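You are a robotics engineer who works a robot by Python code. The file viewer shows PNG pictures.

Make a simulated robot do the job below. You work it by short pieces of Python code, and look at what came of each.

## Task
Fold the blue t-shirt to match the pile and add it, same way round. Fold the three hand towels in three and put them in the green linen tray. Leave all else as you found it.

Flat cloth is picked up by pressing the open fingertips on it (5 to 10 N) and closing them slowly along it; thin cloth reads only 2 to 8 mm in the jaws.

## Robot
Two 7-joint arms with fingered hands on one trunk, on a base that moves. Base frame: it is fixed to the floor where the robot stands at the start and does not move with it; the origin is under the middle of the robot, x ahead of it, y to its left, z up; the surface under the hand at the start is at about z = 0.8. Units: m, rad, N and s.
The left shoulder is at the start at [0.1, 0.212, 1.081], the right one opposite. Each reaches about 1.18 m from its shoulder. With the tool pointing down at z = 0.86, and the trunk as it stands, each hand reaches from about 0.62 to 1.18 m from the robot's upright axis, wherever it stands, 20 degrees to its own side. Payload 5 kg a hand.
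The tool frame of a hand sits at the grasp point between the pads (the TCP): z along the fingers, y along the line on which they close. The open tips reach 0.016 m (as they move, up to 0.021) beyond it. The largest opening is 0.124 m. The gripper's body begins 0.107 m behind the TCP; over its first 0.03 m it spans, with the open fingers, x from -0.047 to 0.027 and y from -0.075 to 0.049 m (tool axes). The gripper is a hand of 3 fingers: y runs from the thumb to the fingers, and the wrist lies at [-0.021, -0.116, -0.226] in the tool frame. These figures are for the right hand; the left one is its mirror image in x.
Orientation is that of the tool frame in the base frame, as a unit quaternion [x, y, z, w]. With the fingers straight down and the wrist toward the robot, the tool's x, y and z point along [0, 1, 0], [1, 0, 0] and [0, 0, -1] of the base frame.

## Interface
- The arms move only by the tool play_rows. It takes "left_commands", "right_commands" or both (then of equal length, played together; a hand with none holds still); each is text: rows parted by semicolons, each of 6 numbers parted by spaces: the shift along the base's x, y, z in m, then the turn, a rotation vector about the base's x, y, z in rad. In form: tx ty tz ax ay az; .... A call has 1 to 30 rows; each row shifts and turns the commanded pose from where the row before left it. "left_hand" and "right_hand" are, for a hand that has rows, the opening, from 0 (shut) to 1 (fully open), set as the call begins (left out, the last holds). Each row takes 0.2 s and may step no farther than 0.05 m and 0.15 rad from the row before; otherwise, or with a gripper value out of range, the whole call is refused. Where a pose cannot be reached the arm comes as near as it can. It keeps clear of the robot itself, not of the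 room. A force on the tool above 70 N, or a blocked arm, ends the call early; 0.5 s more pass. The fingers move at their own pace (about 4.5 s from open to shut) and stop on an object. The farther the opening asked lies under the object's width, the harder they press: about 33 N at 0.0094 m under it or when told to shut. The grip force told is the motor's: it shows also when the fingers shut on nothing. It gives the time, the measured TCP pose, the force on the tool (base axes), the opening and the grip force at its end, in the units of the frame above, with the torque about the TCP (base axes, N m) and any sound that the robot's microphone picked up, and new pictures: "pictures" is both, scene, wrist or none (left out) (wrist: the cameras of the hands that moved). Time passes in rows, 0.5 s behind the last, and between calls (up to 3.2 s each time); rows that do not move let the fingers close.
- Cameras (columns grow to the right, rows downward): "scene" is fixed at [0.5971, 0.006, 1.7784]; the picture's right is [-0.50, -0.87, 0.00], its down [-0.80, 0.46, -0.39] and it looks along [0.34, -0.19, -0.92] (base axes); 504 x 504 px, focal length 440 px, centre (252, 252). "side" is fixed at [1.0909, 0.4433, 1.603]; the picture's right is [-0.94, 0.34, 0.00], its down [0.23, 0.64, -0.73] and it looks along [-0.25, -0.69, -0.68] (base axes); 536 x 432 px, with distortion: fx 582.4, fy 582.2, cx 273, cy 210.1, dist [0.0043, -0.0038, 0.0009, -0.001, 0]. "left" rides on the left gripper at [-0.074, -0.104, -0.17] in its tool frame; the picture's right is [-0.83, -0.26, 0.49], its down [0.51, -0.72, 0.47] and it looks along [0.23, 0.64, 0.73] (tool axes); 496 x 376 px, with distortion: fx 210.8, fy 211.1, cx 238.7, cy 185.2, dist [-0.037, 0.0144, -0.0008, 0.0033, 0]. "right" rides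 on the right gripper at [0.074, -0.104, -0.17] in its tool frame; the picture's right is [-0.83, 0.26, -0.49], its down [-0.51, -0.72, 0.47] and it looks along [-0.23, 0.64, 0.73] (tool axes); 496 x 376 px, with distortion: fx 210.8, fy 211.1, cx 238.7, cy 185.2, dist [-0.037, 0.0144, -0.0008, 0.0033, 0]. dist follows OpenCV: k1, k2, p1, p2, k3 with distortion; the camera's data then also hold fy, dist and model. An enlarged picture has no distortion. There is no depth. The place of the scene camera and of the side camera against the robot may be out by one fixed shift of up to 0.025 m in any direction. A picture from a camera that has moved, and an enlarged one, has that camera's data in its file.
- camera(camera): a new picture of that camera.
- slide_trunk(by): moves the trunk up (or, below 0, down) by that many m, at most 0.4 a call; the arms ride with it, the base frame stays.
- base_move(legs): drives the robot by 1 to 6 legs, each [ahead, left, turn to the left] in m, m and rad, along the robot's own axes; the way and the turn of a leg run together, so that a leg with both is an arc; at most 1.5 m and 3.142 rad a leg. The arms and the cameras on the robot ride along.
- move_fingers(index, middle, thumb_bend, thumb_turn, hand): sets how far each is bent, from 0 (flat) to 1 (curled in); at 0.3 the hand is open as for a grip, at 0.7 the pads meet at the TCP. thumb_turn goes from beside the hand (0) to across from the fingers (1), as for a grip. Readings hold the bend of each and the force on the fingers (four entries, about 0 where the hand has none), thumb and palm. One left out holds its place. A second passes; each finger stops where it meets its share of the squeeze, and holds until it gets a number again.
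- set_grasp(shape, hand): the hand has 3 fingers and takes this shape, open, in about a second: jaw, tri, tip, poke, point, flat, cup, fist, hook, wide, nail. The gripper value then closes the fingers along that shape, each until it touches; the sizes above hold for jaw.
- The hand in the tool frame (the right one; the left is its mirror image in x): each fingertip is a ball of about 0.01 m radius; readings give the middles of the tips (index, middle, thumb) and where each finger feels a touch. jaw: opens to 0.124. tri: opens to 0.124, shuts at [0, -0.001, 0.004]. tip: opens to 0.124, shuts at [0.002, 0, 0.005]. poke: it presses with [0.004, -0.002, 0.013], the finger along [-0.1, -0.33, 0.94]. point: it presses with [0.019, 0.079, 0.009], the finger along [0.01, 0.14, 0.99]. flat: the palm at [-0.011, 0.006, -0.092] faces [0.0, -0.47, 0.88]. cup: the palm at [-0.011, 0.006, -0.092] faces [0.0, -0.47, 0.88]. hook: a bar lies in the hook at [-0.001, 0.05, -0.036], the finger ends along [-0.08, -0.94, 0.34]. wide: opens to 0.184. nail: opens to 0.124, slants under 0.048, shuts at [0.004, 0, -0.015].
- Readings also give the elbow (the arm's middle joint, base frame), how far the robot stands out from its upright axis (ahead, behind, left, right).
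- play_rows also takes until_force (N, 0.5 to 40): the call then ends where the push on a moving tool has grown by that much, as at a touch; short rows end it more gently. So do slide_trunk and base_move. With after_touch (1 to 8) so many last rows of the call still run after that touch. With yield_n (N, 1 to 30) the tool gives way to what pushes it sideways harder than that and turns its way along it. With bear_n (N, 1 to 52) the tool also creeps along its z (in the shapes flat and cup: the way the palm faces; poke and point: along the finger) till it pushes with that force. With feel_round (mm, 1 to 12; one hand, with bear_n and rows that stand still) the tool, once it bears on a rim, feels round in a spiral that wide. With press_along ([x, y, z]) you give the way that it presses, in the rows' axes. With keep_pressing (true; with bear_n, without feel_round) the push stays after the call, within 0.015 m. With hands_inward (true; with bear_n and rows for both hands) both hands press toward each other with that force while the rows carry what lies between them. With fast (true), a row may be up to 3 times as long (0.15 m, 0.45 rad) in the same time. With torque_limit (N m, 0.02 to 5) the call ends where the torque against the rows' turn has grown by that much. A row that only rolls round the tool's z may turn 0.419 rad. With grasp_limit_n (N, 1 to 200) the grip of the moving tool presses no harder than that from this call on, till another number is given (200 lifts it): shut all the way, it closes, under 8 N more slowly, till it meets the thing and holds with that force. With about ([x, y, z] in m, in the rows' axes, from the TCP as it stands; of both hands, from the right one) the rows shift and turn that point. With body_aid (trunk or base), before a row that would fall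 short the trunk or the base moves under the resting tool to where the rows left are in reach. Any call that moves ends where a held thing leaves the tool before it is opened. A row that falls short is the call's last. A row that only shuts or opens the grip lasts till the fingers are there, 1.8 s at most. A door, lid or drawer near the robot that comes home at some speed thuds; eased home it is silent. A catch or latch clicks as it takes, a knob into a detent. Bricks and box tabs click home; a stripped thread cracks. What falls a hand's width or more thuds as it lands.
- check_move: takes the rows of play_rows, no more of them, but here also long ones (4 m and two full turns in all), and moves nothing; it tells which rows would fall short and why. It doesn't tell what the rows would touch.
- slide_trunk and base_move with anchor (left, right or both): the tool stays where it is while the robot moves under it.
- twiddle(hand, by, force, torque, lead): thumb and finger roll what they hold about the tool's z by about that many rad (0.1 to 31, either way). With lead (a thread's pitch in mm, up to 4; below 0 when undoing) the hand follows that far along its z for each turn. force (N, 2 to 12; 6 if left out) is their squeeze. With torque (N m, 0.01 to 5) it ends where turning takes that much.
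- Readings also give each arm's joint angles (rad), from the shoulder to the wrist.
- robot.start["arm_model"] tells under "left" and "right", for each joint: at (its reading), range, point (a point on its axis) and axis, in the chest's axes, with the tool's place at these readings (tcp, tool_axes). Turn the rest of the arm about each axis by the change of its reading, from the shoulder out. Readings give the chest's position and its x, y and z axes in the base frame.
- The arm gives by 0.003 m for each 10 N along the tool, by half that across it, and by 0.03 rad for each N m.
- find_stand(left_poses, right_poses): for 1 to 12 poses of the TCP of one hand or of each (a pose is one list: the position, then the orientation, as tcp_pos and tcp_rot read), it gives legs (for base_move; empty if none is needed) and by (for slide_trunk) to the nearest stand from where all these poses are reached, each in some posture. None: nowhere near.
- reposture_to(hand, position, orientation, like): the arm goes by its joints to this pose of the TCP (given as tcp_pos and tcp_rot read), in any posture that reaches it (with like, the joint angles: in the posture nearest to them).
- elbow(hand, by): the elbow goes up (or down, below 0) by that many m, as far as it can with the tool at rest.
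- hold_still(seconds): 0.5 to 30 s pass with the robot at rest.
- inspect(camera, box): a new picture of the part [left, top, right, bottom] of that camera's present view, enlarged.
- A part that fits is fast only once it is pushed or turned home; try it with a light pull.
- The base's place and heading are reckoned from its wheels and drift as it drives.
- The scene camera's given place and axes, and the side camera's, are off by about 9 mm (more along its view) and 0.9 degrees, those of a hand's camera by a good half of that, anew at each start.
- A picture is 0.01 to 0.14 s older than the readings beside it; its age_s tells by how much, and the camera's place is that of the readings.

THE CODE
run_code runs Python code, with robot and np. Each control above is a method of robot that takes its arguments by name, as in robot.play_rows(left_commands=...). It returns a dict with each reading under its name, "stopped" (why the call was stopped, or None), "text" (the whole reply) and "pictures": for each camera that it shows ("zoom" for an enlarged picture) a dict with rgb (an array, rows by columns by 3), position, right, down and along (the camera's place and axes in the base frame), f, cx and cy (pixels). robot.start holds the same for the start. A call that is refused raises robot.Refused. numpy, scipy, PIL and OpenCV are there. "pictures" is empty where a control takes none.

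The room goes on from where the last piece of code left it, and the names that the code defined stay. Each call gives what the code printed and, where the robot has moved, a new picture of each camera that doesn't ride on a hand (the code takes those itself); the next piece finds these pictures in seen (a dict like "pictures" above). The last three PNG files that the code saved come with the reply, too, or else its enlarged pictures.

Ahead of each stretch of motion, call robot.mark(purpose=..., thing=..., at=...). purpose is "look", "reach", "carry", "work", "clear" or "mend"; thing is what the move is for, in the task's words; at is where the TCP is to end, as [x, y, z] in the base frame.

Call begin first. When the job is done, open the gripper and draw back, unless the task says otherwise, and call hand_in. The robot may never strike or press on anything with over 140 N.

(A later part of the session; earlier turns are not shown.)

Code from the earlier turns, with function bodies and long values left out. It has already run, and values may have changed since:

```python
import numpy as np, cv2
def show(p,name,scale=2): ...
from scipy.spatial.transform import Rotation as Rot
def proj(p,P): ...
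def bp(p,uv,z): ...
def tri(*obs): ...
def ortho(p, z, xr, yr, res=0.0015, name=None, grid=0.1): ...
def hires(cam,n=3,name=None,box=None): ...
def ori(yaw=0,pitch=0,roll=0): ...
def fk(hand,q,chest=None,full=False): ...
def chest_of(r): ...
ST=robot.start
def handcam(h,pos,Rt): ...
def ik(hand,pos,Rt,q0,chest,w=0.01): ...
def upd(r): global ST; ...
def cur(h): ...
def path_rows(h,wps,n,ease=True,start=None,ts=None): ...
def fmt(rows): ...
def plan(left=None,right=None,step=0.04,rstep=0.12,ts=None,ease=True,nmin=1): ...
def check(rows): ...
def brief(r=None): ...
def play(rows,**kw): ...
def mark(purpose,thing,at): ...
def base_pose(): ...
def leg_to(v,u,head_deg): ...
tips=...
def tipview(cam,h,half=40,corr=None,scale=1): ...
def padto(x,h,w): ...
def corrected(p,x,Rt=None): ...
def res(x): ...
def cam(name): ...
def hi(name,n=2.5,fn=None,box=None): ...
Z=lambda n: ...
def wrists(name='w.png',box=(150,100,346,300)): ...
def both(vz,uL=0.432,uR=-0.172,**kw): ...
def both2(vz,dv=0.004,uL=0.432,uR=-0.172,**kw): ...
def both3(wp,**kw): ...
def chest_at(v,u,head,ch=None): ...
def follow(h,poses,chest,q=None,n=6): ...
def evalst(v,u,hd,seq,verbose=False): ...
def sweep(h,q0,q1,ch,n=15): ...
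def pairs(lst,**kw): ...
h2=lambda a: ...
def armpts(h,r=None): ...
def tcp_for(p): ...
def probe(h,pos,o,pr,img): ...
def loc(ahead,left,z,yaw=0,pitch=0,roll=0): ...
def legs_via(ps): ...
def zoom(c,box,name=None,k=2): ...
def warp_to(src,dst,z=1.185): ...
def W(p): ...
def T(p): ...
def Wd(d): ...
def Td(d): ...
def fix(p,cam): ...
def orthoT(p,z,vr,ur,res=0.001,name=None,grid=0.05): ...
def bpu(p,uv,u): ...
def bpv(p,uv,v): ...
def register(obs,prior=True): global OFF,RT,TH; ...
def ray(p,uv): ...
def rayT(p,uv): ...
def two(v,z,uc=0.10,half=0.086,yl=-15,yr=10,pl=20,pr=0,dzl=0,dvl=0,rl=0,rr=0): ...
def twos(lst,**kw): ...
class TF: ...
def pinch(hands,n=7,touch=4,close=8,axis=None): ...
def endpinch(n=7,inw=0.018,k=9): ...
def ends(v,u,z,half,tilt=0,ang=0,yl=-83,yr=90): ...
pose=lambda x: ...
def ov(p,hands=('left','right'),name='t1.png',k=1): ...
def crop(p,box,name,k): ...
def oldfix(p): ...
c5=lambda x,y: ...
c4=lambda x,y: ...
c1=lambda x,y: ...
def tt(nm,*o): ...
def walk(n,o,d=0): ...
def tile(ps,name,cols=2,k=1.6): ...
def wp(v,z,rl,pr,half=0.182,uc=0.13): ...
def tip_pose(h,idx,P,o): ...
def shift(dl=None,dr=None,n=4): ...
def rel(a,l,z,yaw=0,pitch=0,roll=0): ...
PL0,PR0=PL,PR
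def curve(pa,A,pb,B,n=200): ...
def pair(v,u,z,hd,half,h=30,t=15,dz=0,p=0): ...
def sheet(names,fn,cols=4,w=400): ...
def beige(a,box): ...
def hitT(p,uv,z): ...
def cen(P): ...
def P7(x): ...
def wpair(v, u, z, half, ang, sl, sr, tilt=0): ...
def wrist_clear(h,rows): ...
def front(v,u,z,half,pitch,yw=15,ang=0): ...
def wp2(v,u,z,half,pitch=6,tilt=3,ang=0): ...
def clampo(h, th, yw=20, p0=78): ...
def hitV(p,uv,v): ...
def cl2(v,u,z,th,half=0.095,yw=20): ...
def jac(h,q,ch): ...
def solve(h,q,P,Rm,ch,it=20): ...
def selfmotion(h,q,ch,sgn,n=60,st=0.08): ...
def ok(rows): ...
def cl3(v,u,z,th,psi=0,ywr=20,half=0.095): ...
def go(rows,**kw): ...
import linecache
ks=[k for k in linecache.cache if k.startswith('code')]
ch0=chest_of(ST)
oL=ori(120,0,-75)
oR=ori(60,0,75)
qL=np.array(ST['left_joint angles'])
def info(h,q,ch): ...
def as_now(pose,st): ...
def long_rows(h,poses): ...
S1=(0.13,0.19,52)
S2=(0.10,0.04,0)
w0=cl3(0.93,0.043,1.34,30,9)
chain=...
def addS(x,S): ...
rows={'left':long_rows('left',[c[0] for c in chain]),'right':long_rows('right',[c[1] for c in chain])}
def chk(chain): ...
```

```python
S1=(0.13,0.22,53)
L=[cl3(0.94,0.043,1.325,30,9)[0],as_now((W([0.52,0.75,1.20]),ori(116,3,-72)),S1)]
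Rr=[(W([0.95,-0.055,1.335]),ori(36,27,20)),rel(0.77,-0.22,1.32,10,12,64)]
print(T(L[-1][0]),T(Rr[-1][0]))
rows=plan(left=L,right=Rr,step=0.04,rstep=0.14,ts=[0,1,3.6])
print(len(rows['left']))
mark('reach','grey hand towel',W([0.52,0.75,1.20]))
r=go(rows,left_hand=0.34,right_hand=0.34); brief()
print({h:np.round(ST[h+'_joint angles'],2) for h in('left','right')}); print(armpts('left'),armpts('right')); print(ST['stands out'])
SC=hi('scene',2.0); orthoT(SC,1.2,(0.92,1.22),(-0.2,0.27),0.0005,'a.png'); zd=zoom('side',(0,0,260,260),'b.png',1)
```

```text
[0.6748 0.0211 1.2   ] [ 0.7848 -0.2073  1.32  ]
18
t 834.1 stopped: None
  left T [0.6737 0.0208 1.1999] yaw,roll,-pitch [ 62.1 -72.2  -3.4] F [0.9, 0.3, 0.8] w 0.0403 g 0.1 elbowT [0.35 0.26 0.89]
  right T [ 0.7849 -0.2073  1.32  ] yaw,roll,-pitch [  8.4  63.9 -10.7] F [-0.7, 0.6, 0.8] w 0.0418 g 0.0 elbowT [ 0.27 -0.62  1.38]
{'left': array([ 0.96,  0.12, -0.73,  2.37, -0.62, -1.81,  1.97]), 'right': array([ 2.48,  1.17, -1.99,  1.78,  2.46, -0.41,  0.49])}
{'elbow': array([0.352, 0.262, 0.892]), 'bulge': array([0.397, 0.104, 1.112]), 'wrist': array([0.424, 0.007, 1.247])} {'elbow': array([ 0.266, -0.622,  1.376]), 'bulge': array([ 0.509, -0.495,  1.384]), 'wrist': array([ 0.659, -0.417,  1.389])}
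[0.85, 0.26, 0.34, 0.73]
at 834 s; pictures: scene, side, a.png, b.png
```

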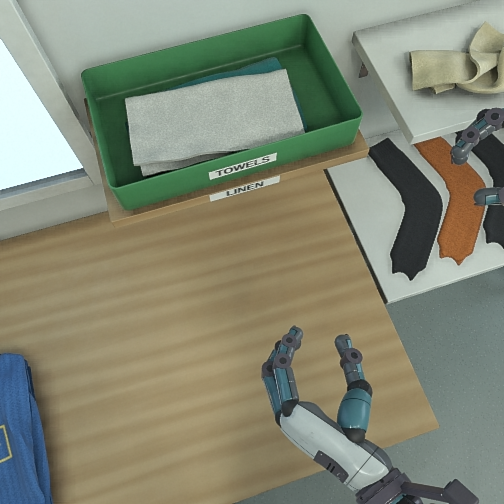

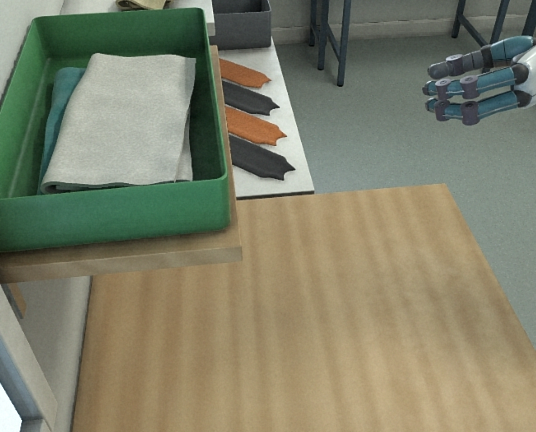

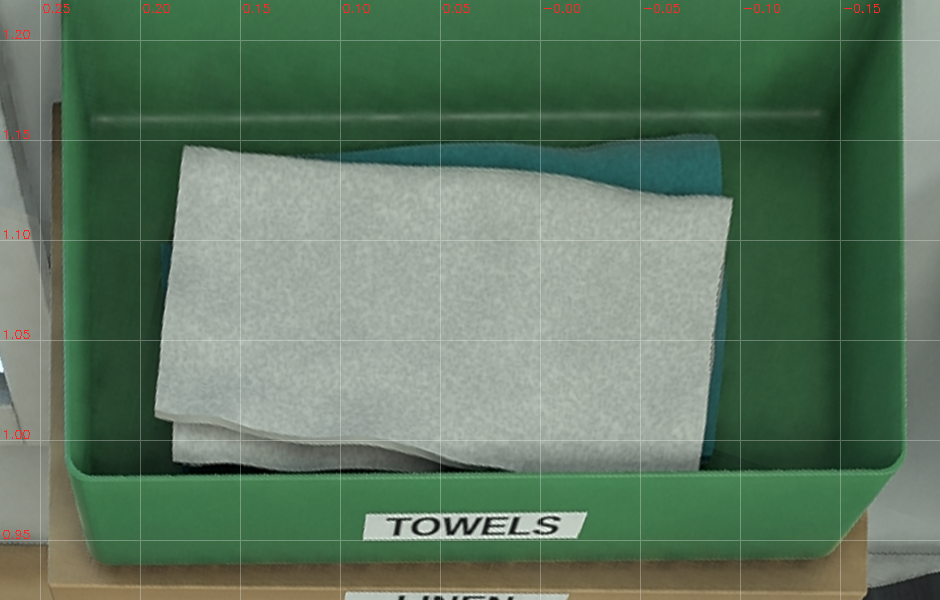

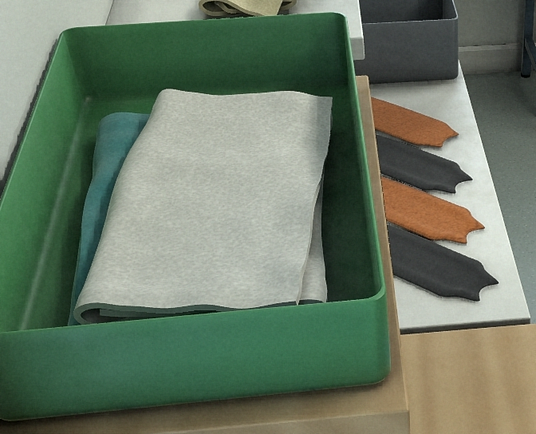

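```python
import re
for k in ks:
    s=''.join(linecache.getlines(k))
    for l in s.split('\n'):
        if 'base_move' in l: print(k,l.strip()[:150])
print(robot.start['stands out'])
ch=chest_at(*S1)
qR=np.array(ST['right_joint angles'])
def clear_r(q,ch):
    p,Rm,pt=fk('right',q,ch,True); e,w=T(pt[3]),T(pt[5]); best=9
    for s in np.linspace(0,1,12):
        x=e+(w-e)*s; c=np.clip(x,[0.946,-0.183,1.141],[1.2,0.252,1.232]); best=min(best,np.linalg.norm(x-c))
    return round(best,3)
poses=[(W([0.83,0.70,1.27]),ori(56,10,66)),(W([0.87,0.80,1.2]),ori(58,3,73)),(W([0.88,0.885,1.18]),oR),(W([0.825,0.894,1.18]),oR),pair(0.725,0.83,1.21,90,0.1)[1],pair(0.71,0.78,1.32,84,0.1)[1],pair(0.67,0.76,1.44,68,0.1,30,10)[1]]
for q,ep,er in follow('right',poses,ch,n=10): print('   ',info('right',q,ch),round(ep,4),round(er,3),clear_r(q,ch))
```

```text
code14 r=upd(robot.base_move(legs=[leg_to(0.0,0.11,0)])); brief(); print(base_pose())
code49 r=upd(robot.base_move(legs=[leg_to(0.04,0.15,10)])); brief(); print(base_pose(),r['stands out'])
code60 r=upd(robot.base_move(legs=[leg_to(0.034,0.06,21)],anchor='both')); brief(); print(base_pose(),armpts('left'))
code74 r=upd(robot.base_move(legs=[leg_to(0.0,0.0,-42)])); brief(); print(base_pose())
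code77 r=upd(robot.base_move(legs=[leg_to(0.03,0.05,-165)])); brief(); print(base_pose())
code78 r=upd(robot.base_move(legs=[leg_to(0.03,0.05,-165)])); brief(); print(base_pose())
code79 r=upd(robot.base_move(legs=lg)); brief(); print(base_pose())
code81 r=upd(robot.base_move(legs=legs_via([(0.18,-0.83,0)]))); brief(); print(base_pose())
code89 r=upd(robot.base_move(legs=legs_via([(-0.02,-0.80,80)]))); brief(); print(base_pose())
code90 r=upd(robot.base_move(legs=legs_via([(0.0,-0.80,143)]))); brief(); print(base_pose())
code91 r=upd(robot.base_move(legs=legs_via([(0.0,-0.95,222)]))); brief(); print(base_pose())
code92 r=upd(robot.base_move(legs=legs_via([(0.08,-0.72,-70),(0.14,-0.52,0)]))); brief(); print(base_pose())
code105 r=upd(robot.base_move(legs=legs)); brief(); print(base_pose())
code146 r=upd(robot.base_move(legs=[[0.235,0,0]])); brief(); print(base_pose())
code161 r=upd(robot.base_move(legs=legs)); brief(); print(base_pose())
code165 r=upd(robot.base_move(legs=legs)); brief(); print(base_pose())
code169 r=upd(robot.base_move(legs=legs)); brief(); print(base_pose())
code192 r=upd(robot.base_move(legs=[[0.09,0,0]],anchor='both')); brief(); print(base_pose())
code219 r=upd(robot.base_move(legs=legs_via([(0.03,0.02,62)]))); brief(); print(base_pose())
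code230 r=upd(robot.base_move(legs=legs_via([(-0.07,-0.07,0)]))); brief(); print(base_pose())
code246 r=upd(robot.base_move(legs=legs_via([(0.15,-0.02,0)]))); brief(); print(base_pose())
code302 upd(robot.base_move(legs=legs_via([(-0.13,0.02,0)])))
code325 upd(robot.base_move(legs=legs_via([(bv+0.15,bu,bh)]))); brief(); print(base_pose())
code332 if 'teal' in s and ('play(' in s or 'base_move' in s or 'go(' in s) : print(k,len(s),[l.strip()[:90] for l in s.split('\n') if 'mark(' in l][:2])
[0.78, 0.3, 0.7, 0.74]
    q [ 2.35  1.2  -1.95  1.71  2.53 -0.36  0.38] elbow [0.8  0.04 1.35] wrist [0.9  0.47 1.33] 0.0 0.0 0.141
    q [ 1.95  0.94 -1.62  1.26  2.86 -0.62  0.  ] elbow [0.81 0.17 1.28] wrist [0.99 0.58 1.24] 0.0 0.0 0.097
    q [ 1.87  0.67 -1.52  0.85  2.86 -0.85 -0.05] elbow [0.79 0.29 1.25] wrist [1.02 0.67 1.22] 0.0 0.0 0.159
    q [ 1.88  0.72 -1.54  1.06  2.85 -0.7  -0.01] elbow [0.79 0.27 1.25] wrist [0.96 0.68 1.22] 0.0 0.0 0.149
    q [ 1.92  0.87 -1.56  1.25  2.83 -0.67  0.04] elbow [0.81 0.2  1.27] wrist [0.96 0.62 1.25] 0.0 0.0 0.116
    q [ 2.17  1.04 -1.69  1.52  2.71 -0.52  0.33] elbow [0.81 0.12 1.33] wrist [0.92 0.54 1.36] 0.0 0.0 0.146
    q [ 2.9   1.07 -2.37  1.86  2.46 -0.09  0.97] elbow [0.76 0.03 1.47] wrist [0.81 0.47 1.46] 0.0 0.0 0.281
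at 834 s; pictures: none, as the robot has not moved
```

```python
show(PL0,'a.png',1); show(PR0,'b.png',1)
qL=np.array(ST['left_joint angles'])
for S in[(0.13,0.22,53),(0.11,0.27,50),(0.10,0.30,48)]:
    ch=chest_at(*S); print(S, T(fk('left',qL,ch)[0]).round(3), T(fk('right',qR,ch)[0]).round(3))
    poses=[(W([0.855,0.78,1.27]),ori(57,8,68)),(W([0.872,0.84,1.205]),ori(59,2,74)),(W([0.88,0.885,1.18]),oR),(W([0.825,0.894,1.18]),oR),pair(0.725,0.84,1.22,90,0.1)[1],pair(0.715,0.79,1.32,84,0.1)[1],pair(0.68,0.78,1.44,68,0.1,30,10)[1]]
    print([clear_r(q,ch) for q,ep,er in follow('right',poses,ch,n=10)])
    c=[(as_now((W([0.54,0.80,1.19]),oL),S),as_now(poses[0],S)),(as_now((W([0.56,0.885,1.178]),oL),S),as_now(poses[2],S))]
    for x in[pair(0.725,0.894,1.179,90,0.1),pair(0.725,0.84,1.22,90,0.1),pair(0.715,0.79,1.32,84,0.1),pair(0.68,0.78,1.44,68,0.1,30,10),pair(0.64,0.80,1.50,S[2]+4,0.107,30,10)]: c.append((as_now(x[0],S),as_now(x[1],S)))
    for x in[pair(1.0,0.04,1.51,0,0.109,24,16),pair(1.0,0.04,1.465,0,0.109,24,20),pair(1.11,0.04,1.373,0,0.109,28,23),pair(1.16,0.04,1.317,0,0.109,30,24),pair(1.06,0.04,1.25,0,0.109,20,28),pair(1.01,0.04,1.29,0,0.165,20,28)]: c.append((as_now(x[0],S2),as_now(x[1],S2)))
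    print(chk(c))
```

```text
(0.13, 0.22, 53) [0.52  0.749 1.2  ] [0.769 0.703 1.321]
[np.float64(0.136), np.float64(0.118), np.float64(0.159), np.float64(0.149), np.float64(0.121), np.float64(0.147), np.float64(0.278)]
every row is in reach
(0.11, 0.27, 50) [0.527 0.778 1.2  ] [0.774 0.719 1.321]
[np.float64(0.146), np.float64(0.135), np.float64(0.175), np.float64(0.165), np.float64(0.138), np.float64(0.156), np.float64(0.269)]
every row is in reach
(0.1, 0.3, 48) [0.534 0.793 1.2  ] [0.779 0.725 1.321]
[np.float64(0.153), np.float64(0.146), np.float64(0.185), np.float64(0.175), np.float64(0.149), np.float64(0.162), np.float64(0.266)]
every row is in reach
at 834 s; pictures: scene, side, a.png, b.png
```

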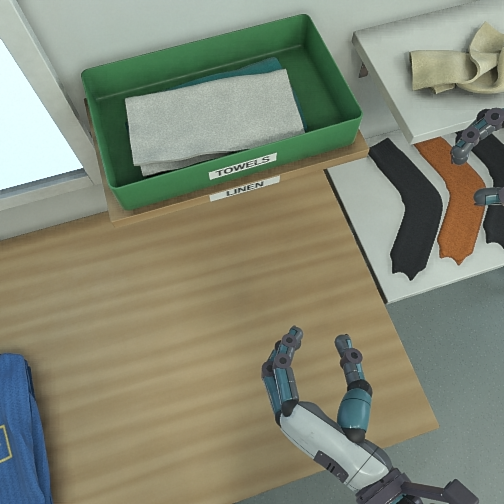

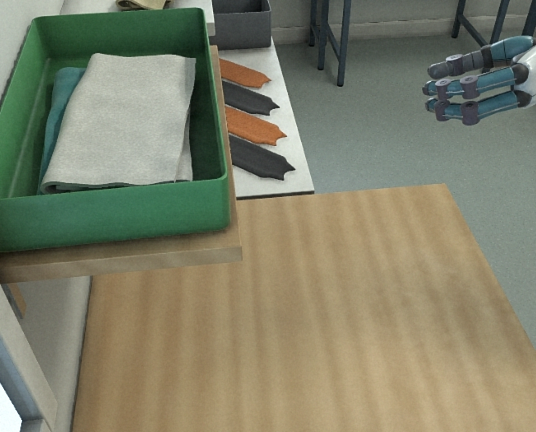

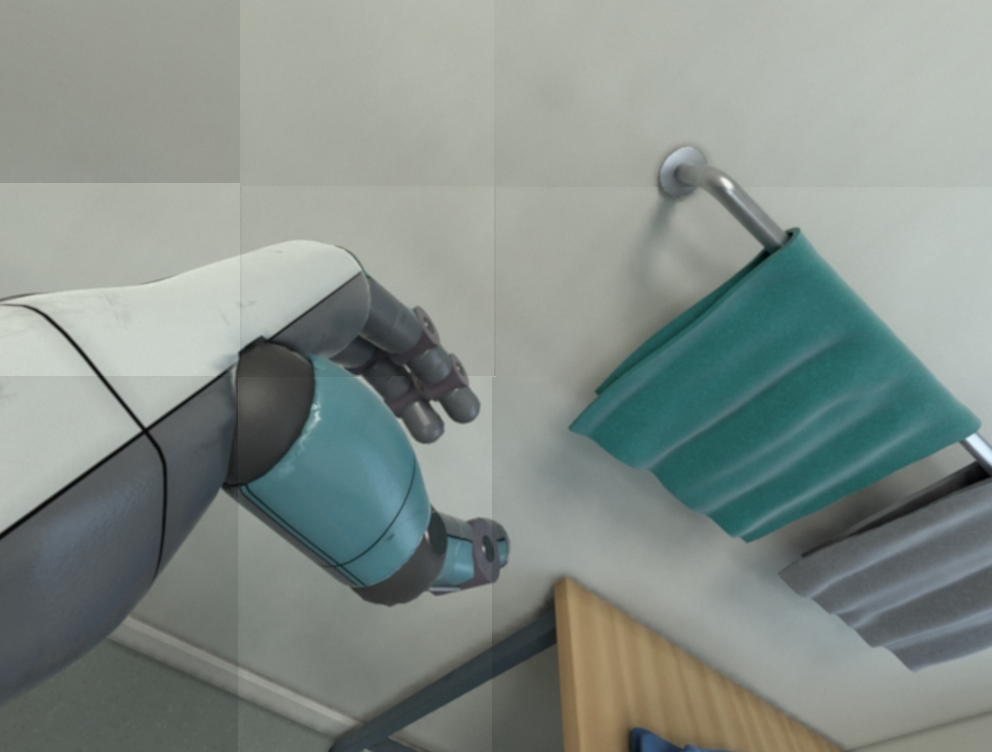

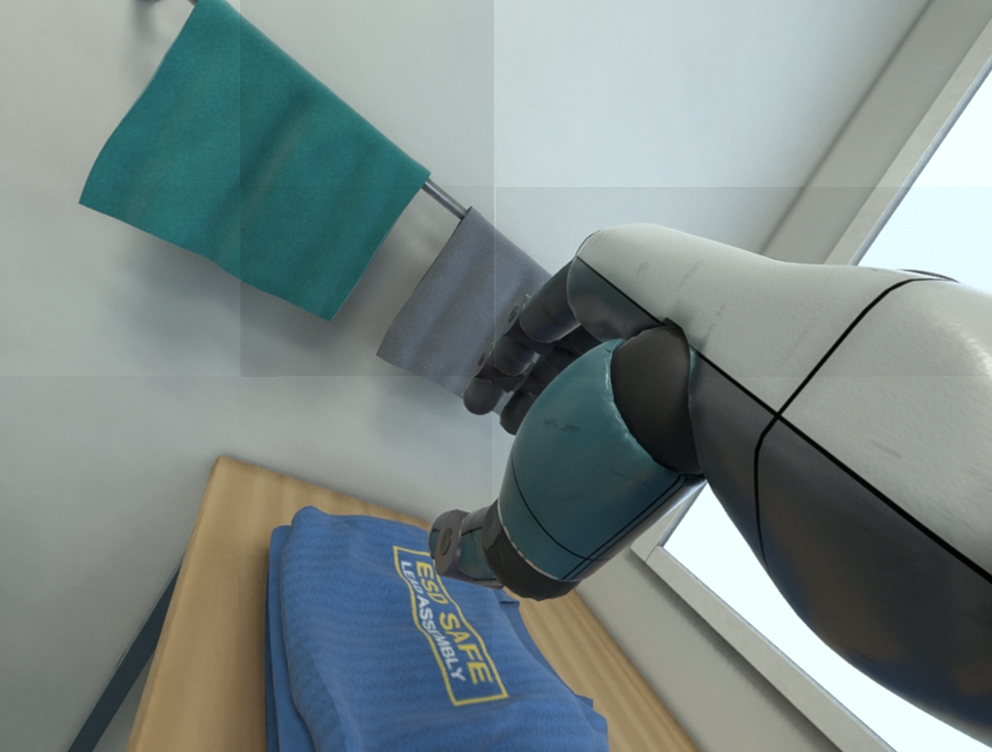

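```python
S1=(0.11,0.27,50)
mark('reach','grey hand towel',W([0.527,0.778,1.2]))
r=upd(robot.base_move(legs=legs_via([S1]))); brief(); print(base_pose())
PR=hi('right',2.0); PL=hi('left',2.0); ov(PL,('left',),'a.png',1); ov(PR,('right',),'b.png',1)
```

```text
t 837.4 stopped: None
  left T [0.5318 0.7702 1.2002] yaw,roll,-pitch [112.1 -72.1  -3.4] F [-0.4, 0.3, 0.3] w 0.0403 g 0.1 elbowT [0.14 0.68 0.89]
  right T [0.7775 0.709  1.3206] yaw,roll,-pitch [ 58.7  63.8 -11. ] F [-0.3, -0.8, 1.0] w 0.0418 g 0.0 elbowT [0.76 0.05 1.38]
(array([0.1088, 0.2624]), np.float64(49.4718564580986))
at 837 s; pictures: scene, side, a.png, b.png
```

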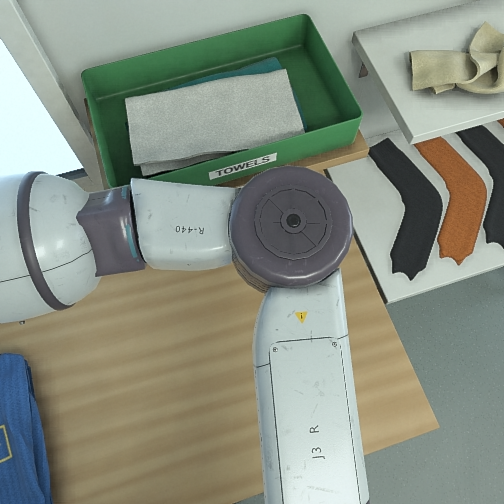

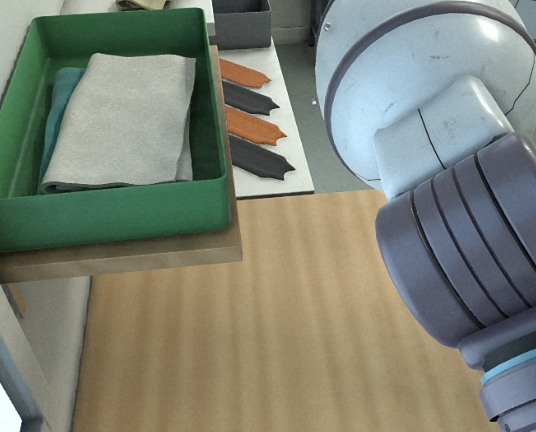

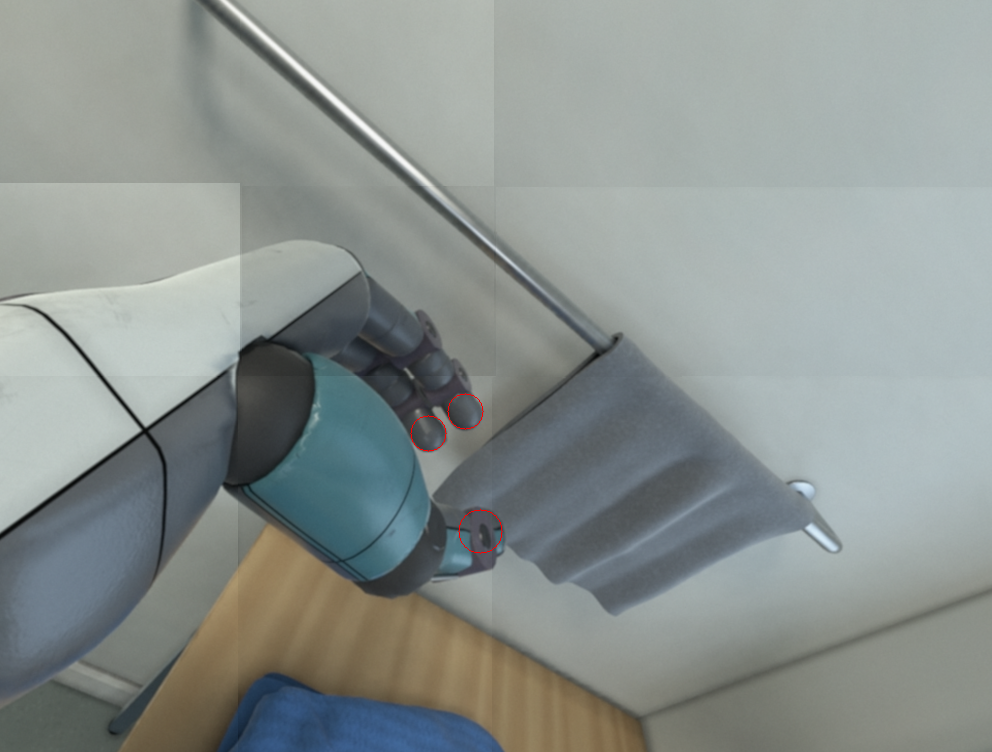

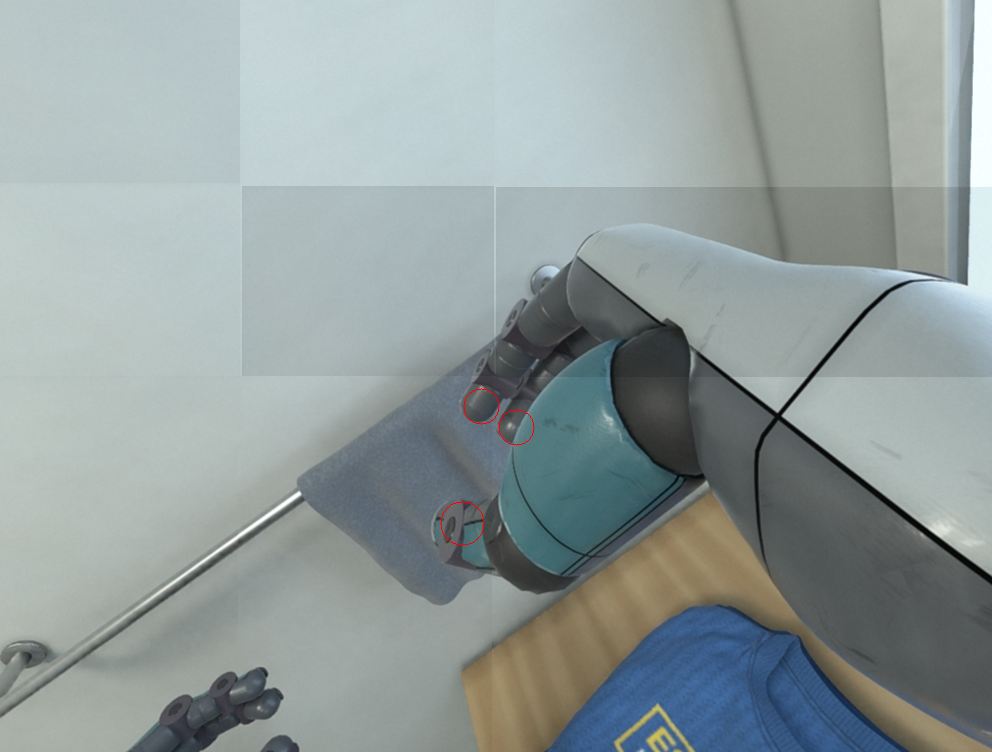

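```python
a=tt('near top',(PL,(619,334)),(PR,(298,479)))
b=tt('near bot',(PL,(433,497)),(PR,(443,604)))
c=tt('flange',(PL,(802,490)),(PR,(545,279)))
def hitU(p,uv,u):
    o,d=rayT(p,uv); return (o+d*(u-o[1])/d[1]).round(4)
for nm,uv in[('far top',(808,528)),('far bot',(612,615)),('rail end',(838,548))]:
    print(nm,[hitU(PL,uv,u) for u in(0.88,0.895,0.91,0.925)])
print('table corner',hitT(PR,(462,668),0.8),'room corner',hitT(PL,(641,718),0.8))
PL1,PR1=PL,PR
zoom('left',(200,150,340,290),'a.png'); zoom('left',(270,210,440,330),'b.png'); zoom('right',(130,200,270,320),'c.png')
```

```text
near top [0.6086 0.9096 1.2733] [0.0011, 0.0011]
near bot [0.6102 0.9038 1.0346] [0.0048, 0.0048]
flange [0.9261 0.9648 1.2676] [0.0002, 0.0002]
far top [array([0.8551, 0.88  , 1.2611]), array([0.8783, 0.895 , 1.2575]), array([0.9015, 0.91  , 1.2539]), array([0.9247, 0.925 , 1.2503])]
far bot [array([0.842 , 0.88  , 1.0541]), array([0.8644, 0.895 , 1.0386]), array([0.8868, 0.91  , 1.023 ]), array([0.9093, 0.925 , 1.0075])]
rail end [array([0.8973, 0.88  , 1.2649]), array([0.9229, 0.895 , 1.2616]), array([0.9485, 0.91  , 1.2582]), array([0.9741, 0.925 , 1.2548])]
table corner [0.5124 0.9744 0.8   ] room corner [1.2313 0.9564 0.8   ]
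at 837 s; pictures: a.png, b.png, c.png
```

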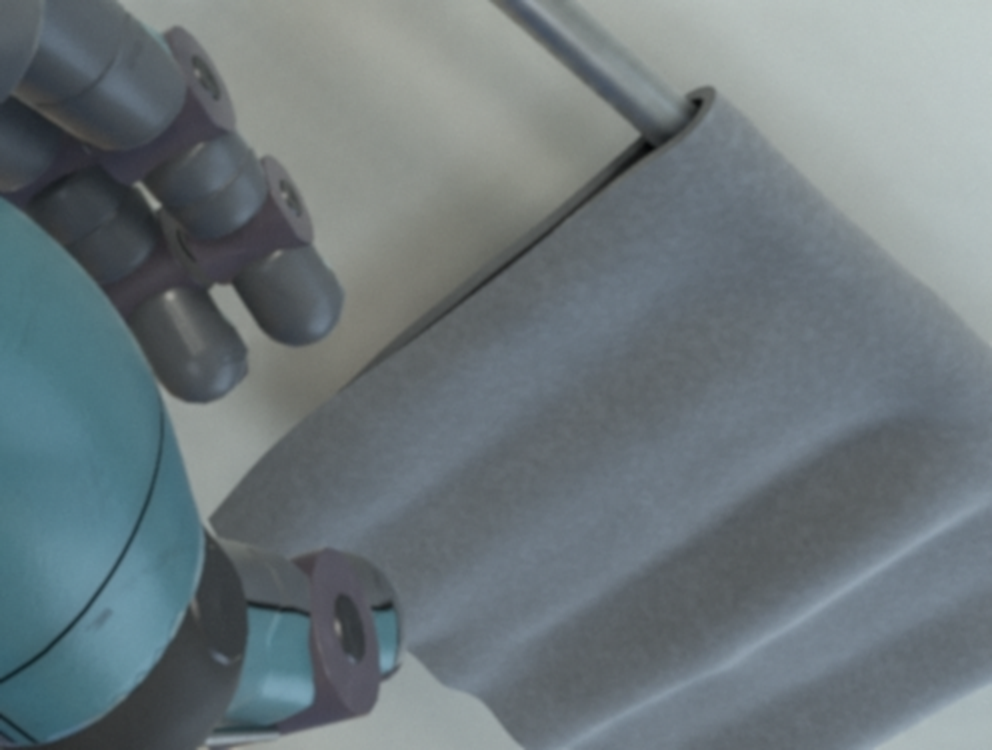

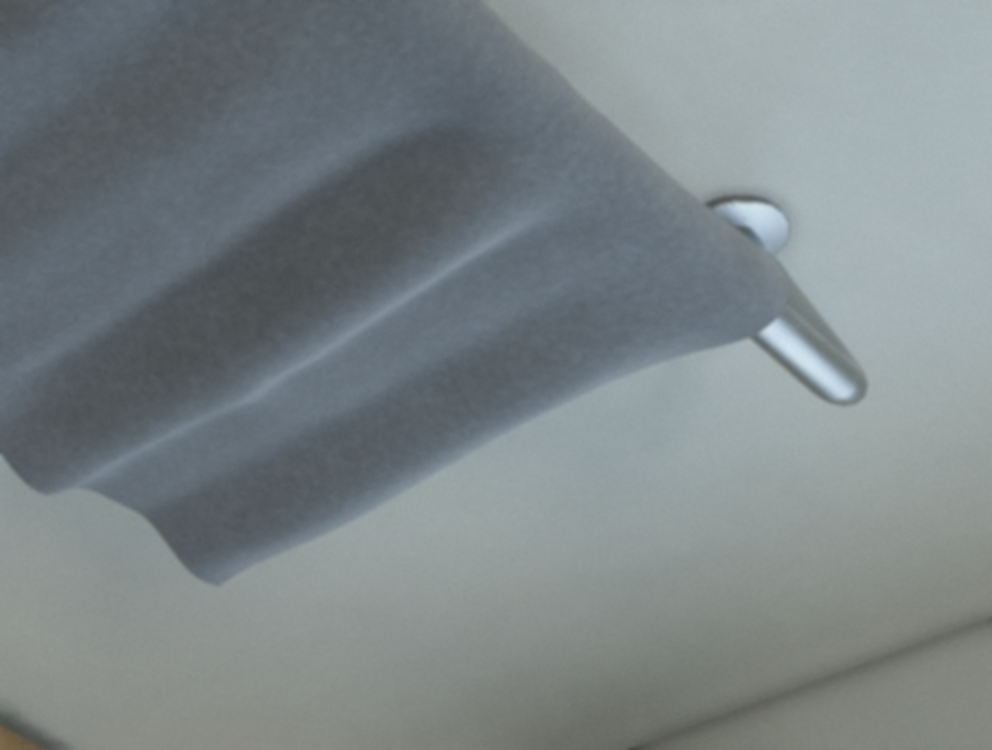

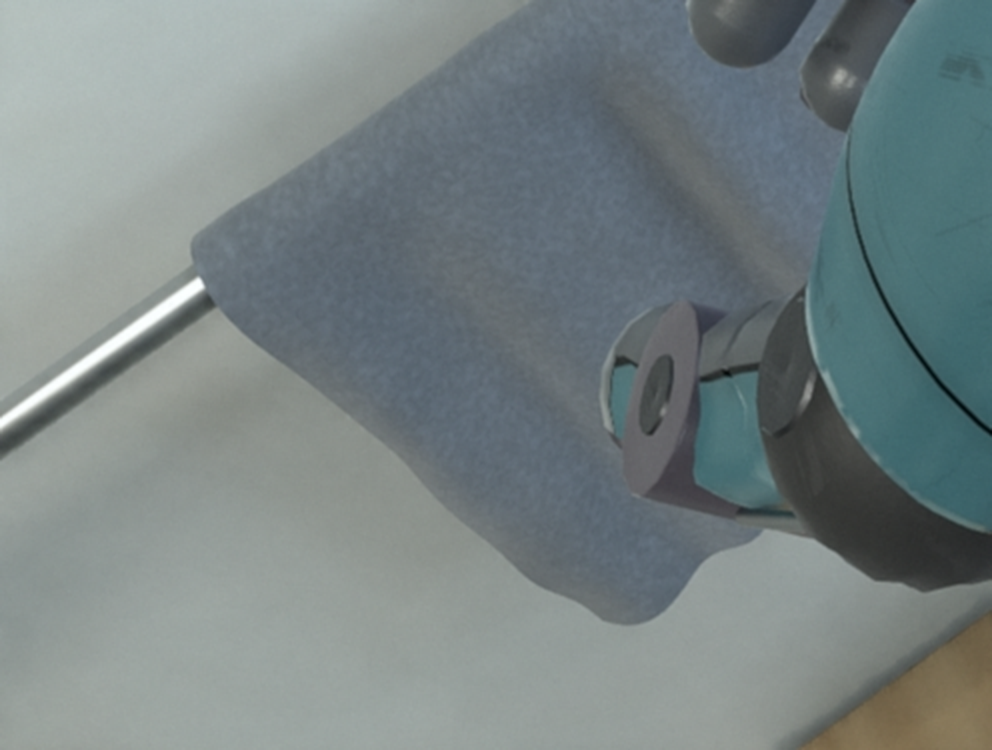

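```python
L=[(W([0.548,0.825,1.182]),ori(117,1,-74)),(W([0.572,0.868,1.168]),oL)]
Rr=[(W([0.868,0.775,1.262]),ori(59,7,69)),(W([0.908,0.845,1.175]),oR)]
rows=plan(left=L,right=Rr,step=0.028,rstep=0.12,ts=[0,1,1.9])
print(len(rows['left']))
mark('reach','grey hand towel',Rr[-1][0])
r=go(rows); brief(); print(armpts('right'),clear_r(np.array(ST['right_joint angles']),chest_of(ST)))
PR=hi('right',2.0); PL=hi('left',2.0); ov(PL,('left',),'a.png',1); ov(PR,('right',),'b.png',1)
```

```text
12
t 840.4 stopped: None
  left T [0.572  0.8682 1.1674] yaw,roll,-pitch [119.7 -75.   -0.3] F [-1.1, 1.1, 0.9] w 0.0403 g 0.1 elbowT [0.12 0.72 0.91]
  right T [0.9075 0.8451 1.1745] yaw,roll,-pitch [60. 75.  0.] F [-0.8, -0.6, 0.8] w 0.0418 g 0.0 elbowT [0.77 0.29 1.19]
{'elbow': array([0.766, 0.289, 1.187]), 'bulge': array([0.938, 0.502, 1.202]), 'wrist': array([1.044, 0.633, 1.211])} 0.163
at 840 s; pictures: scene, side, a.png, b.png
```

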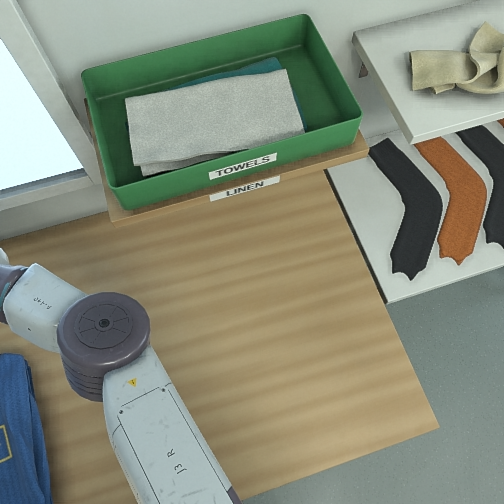

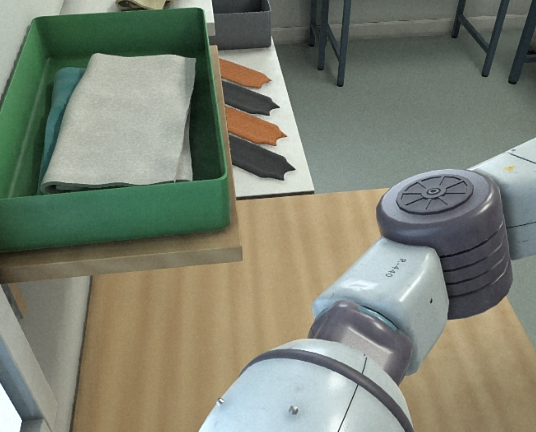

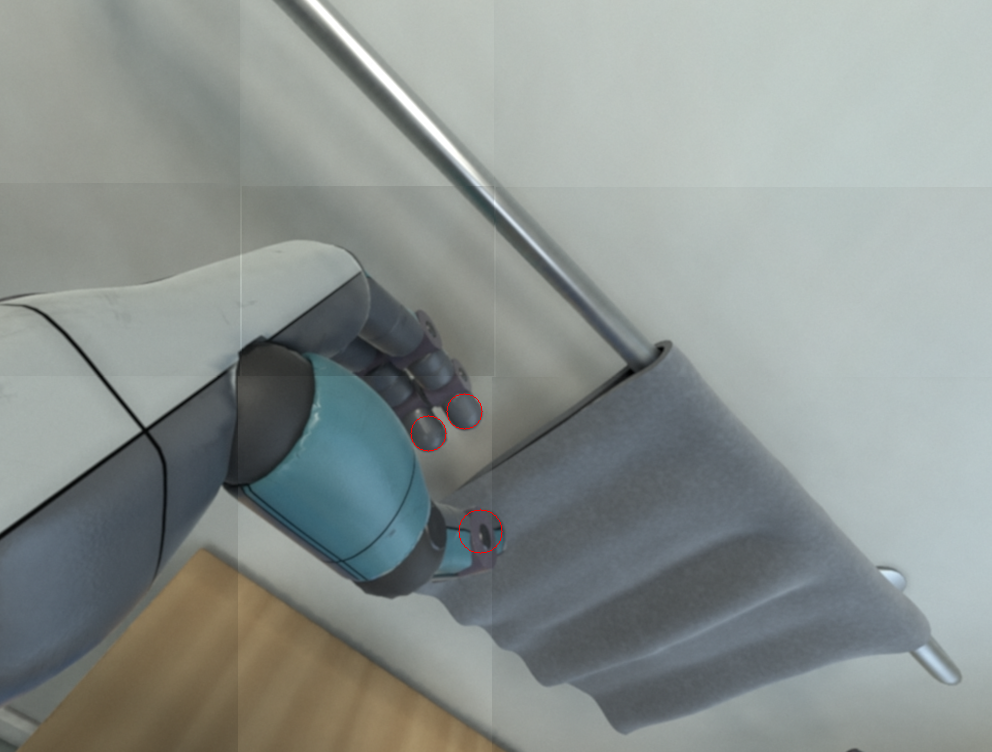

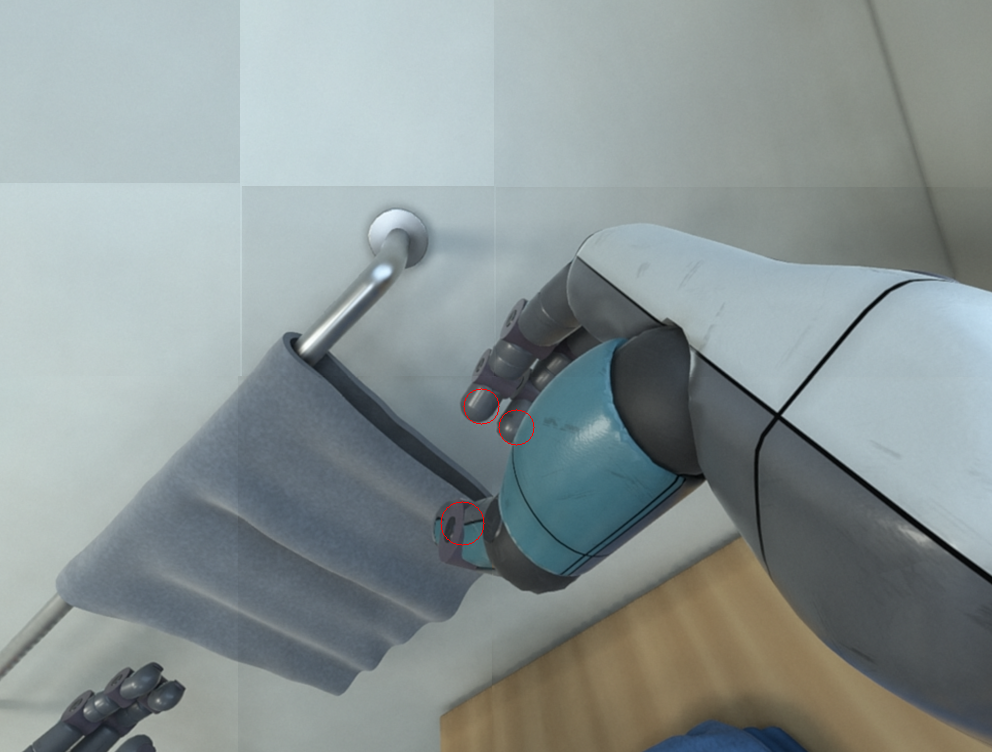

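```python
PL2,PR2=PL,PR
zl=zoom('left',(205,160,350,270),'a.png'); zr=zoom('right',(130,155,270,261),'b.png')
tt('near top',(PL,(668,341)),(PR,(56,585)))
tt('far top',(PL,(928,625)),(PR,(287,334)))
tt('flange',(PL,(889,578)),(PR,(399,238)))
# near (left) edge of the front layer
print(curve(PL,[(620,382),(580,410),(540,438),(500,463),(460,486)],PR,[(62,598),(100,615),(160,632),(220,655),(280,675),(341,695)]))
# far edge of the front layer
print(curve(PR,[(325,377),(360,407),(400,440),(440,475),(470,497)],PL,[(915,650),(860,660),(800,678),(740,700),(680,720),(624,734)]))
print('tips',[T(p).round(3) for p in tips('left')],[T(p).round(3) for p in tips('right')])
print(T(PL['position']),T(PR['position']))
print('near bot',hitV(PR,(341,695),0.607),'far bot',hitV(PL,(624,734),0.872))
```

```text
near top [0.6055 0.9064 1.2728] [0.0001, 0.0001]
far top [0.8671 0.902  1.2729] [0.0023, 0.0023]
flange [0.9336 0.9747 1.2647] [0.0033, 0.0033]
[[0.6042 0.8995 1.2441 0.0002]
 [0.604  0.9004 1.219  0.    ]
 [0.604  0.9018 1.191  0.0002]
 [0.6021 0.9026 1.1613 0.0002]
 [0.5991 0.9042 1.1294 0.0002]]
[[0.8658 0.892  1.2474 0.0004]
 [0.8629 0.8932 1.2212 0.    ]
 [0.8611 0.8928 1.1894 0.    ]
 [0.8591 0.8904 1.1537 0.0004]
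 [0.8592 0.8898 1.1264 0.    ]]
tips [array([0.563, 0.899, 1.175]), array([0.557, 0.895, 1.151]), array([0.591, 0.843, 1.166])] [array([0.917, 0.875, 1.181]), array([0.922, 0.871, 1.159]), array([0.889, 0.818, 1.174])]
[0.5    0.7109 1.2852] [0.9818 0.6853 1.2876]
near bot [0.607  0.9022 1.0297] far bot [0.872  0.8979 1.0358]
at 840 s; pictures: a.png, b.png
```

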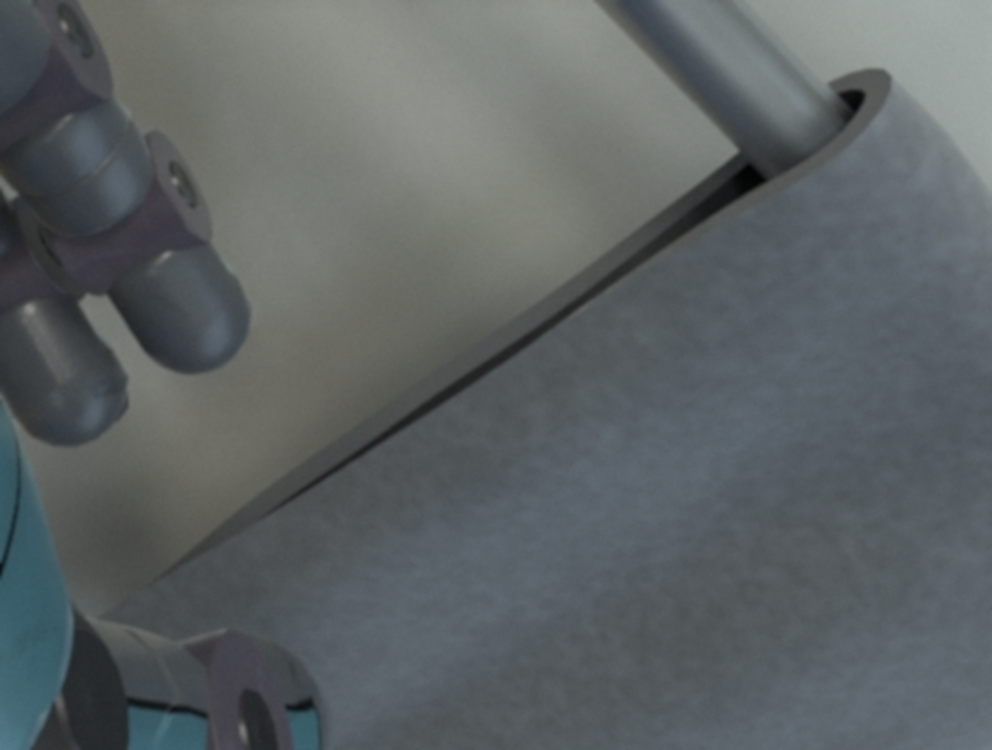

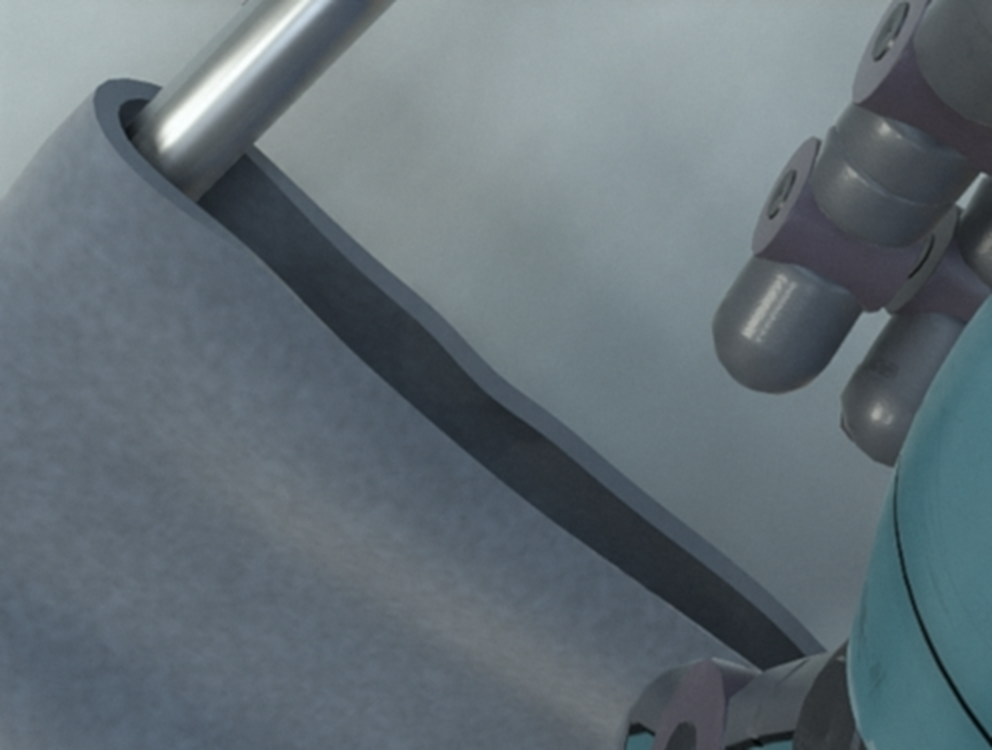

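```python
z1=zoom('right',(20,285,140,376)); ov(z1,('left',),'a.png',1)
z2=zoom('left',(376,285,496,376)); ov(z2,('right',),'b.png',1)
print([proj(z1,p).round(1) for p in tips('left')],z1['f'],[proj(z2,p).round(1) for p in tips('right')],z2['f'])
```

```text
[array([261.9, 191.9]), array([306.6, 226.1]), array([239.3, 342.2])] 829.8 [array([192.6, 351.9]), array([141.1, 387.5]), array([250.4, 572.8])] 844.8
at 840 s; pictures: a.png, b.png
```

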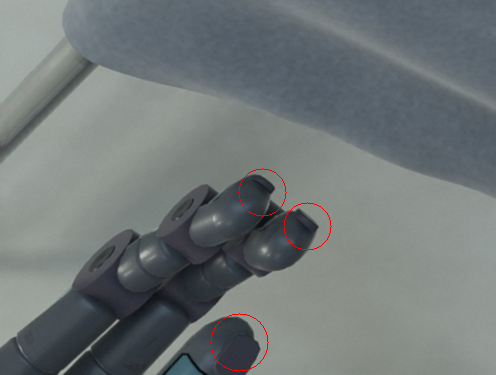

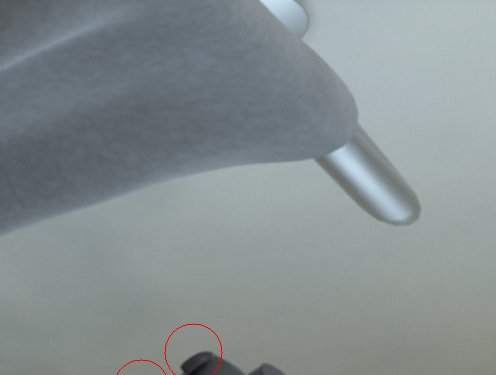

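```python
def shifted(p,z,obs_uv,P):
    """move camera p sideways so that base point P is seen where it is observed in zoom z"""
    o,d=rayT(z,obs_uv); d=d/np.linalg.norm(d); x=T(P); foot=o+d*((x-o)@d); dd=x-foot
    q=dict(p); q['position']=W(T(p['position'])+dd); print('shift',dd.round(4)); return q
PRs=shifted(PR,z1,(251,198),tips('left')[0]); PLs=shifted(PL,z2,(203,378),tips('right')[0])
print(curve(PL,[(580,410),(540,438),(500,463),(460,486)],PRs,[(62,598),(100,615),(160,632),(220,655),(280,675),(341,695)]))
print(curve(PR,[(360,407),(400,440),(440,475),(470,497)],PLs,[(915,650),(860,660),(800,678),(740,700),(680,720),(624,734)]))
print('near bot',hitV(PRs,(341,695),0.607),'far bot',hitV(PLs,(624,734),0.86))
tt('flange',(PLs,(889,578)),(PR,(399,238)))
```

```text
shift [ 0.0017  0.0021 -0.0023]
shift [-0.0019  0.006   0.0014]
[[0.6052 0.9027 1.2185 0.0004]
 [0.6053 0.9042 1.1898 0.0002]
 [0.6032 0.9049 1.1599 0.    ]
 [0.6005 0.9066 1.1271 0.0002]]
[[0.8597 0.8987 1.2193 0.0004]
 [0.8581 0.8981 1.187  0.0002]
 [0.8561 0.8956 1.1507 0.0004]
 [0.8561 0.8951 1.1223 0.0002]]
near bot [0.607  0.9053 1.0262] far bot [0.86   0.8989 1.0439]
flange [0.9325 0.9812 1.2651] [0.0043, 0.0043]
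at 840 s; pictures: none, as the robot has not moved
```

```python
L=[(W([0.590,0.885,1.161]),oL),(W([0.610,0.888,1.159]),oL)]
Rr=[(W([0.885,0.875,1.171]),oR),(W([0.856,0.881,1.169]),oR)]
rows=plan(left=L,right=Rr,step=0.015,ts=[0,1.3,2.3]); print(len(rows['left']))
mark('reach','grey hand towel',W([0.822,0.881,1.169]))
r=go(rows); brief()
zl=zoom('left',(185,160,325,266),'a.png'); zr=zoom('right',(160,155,300,261),'b.png')
PR=cam('right'); PL=cam('left'); tile([PL,PR],'c.png')
```

```text
7
t 842.3 stopped: None
  left T [0.6097 0.8879 1.1594] yaw,roll,-pitch [119.9 -75.   -0.5] F [-0.6, 0.6, 0.8] w 0.0403 g 0.0 elbowT [0.13 0.74 0.93]
  right T [0.8568 0.8806 1.1695] yaw,roll,-pitch [60. 75.  0.] F [-0.5, -1.2, 0.9] w 0.0418 g 0.0 elbowT [0.76 0.29 1.18]
at 843 s; pictures: scene, side, a.png, b.png, c.png
```

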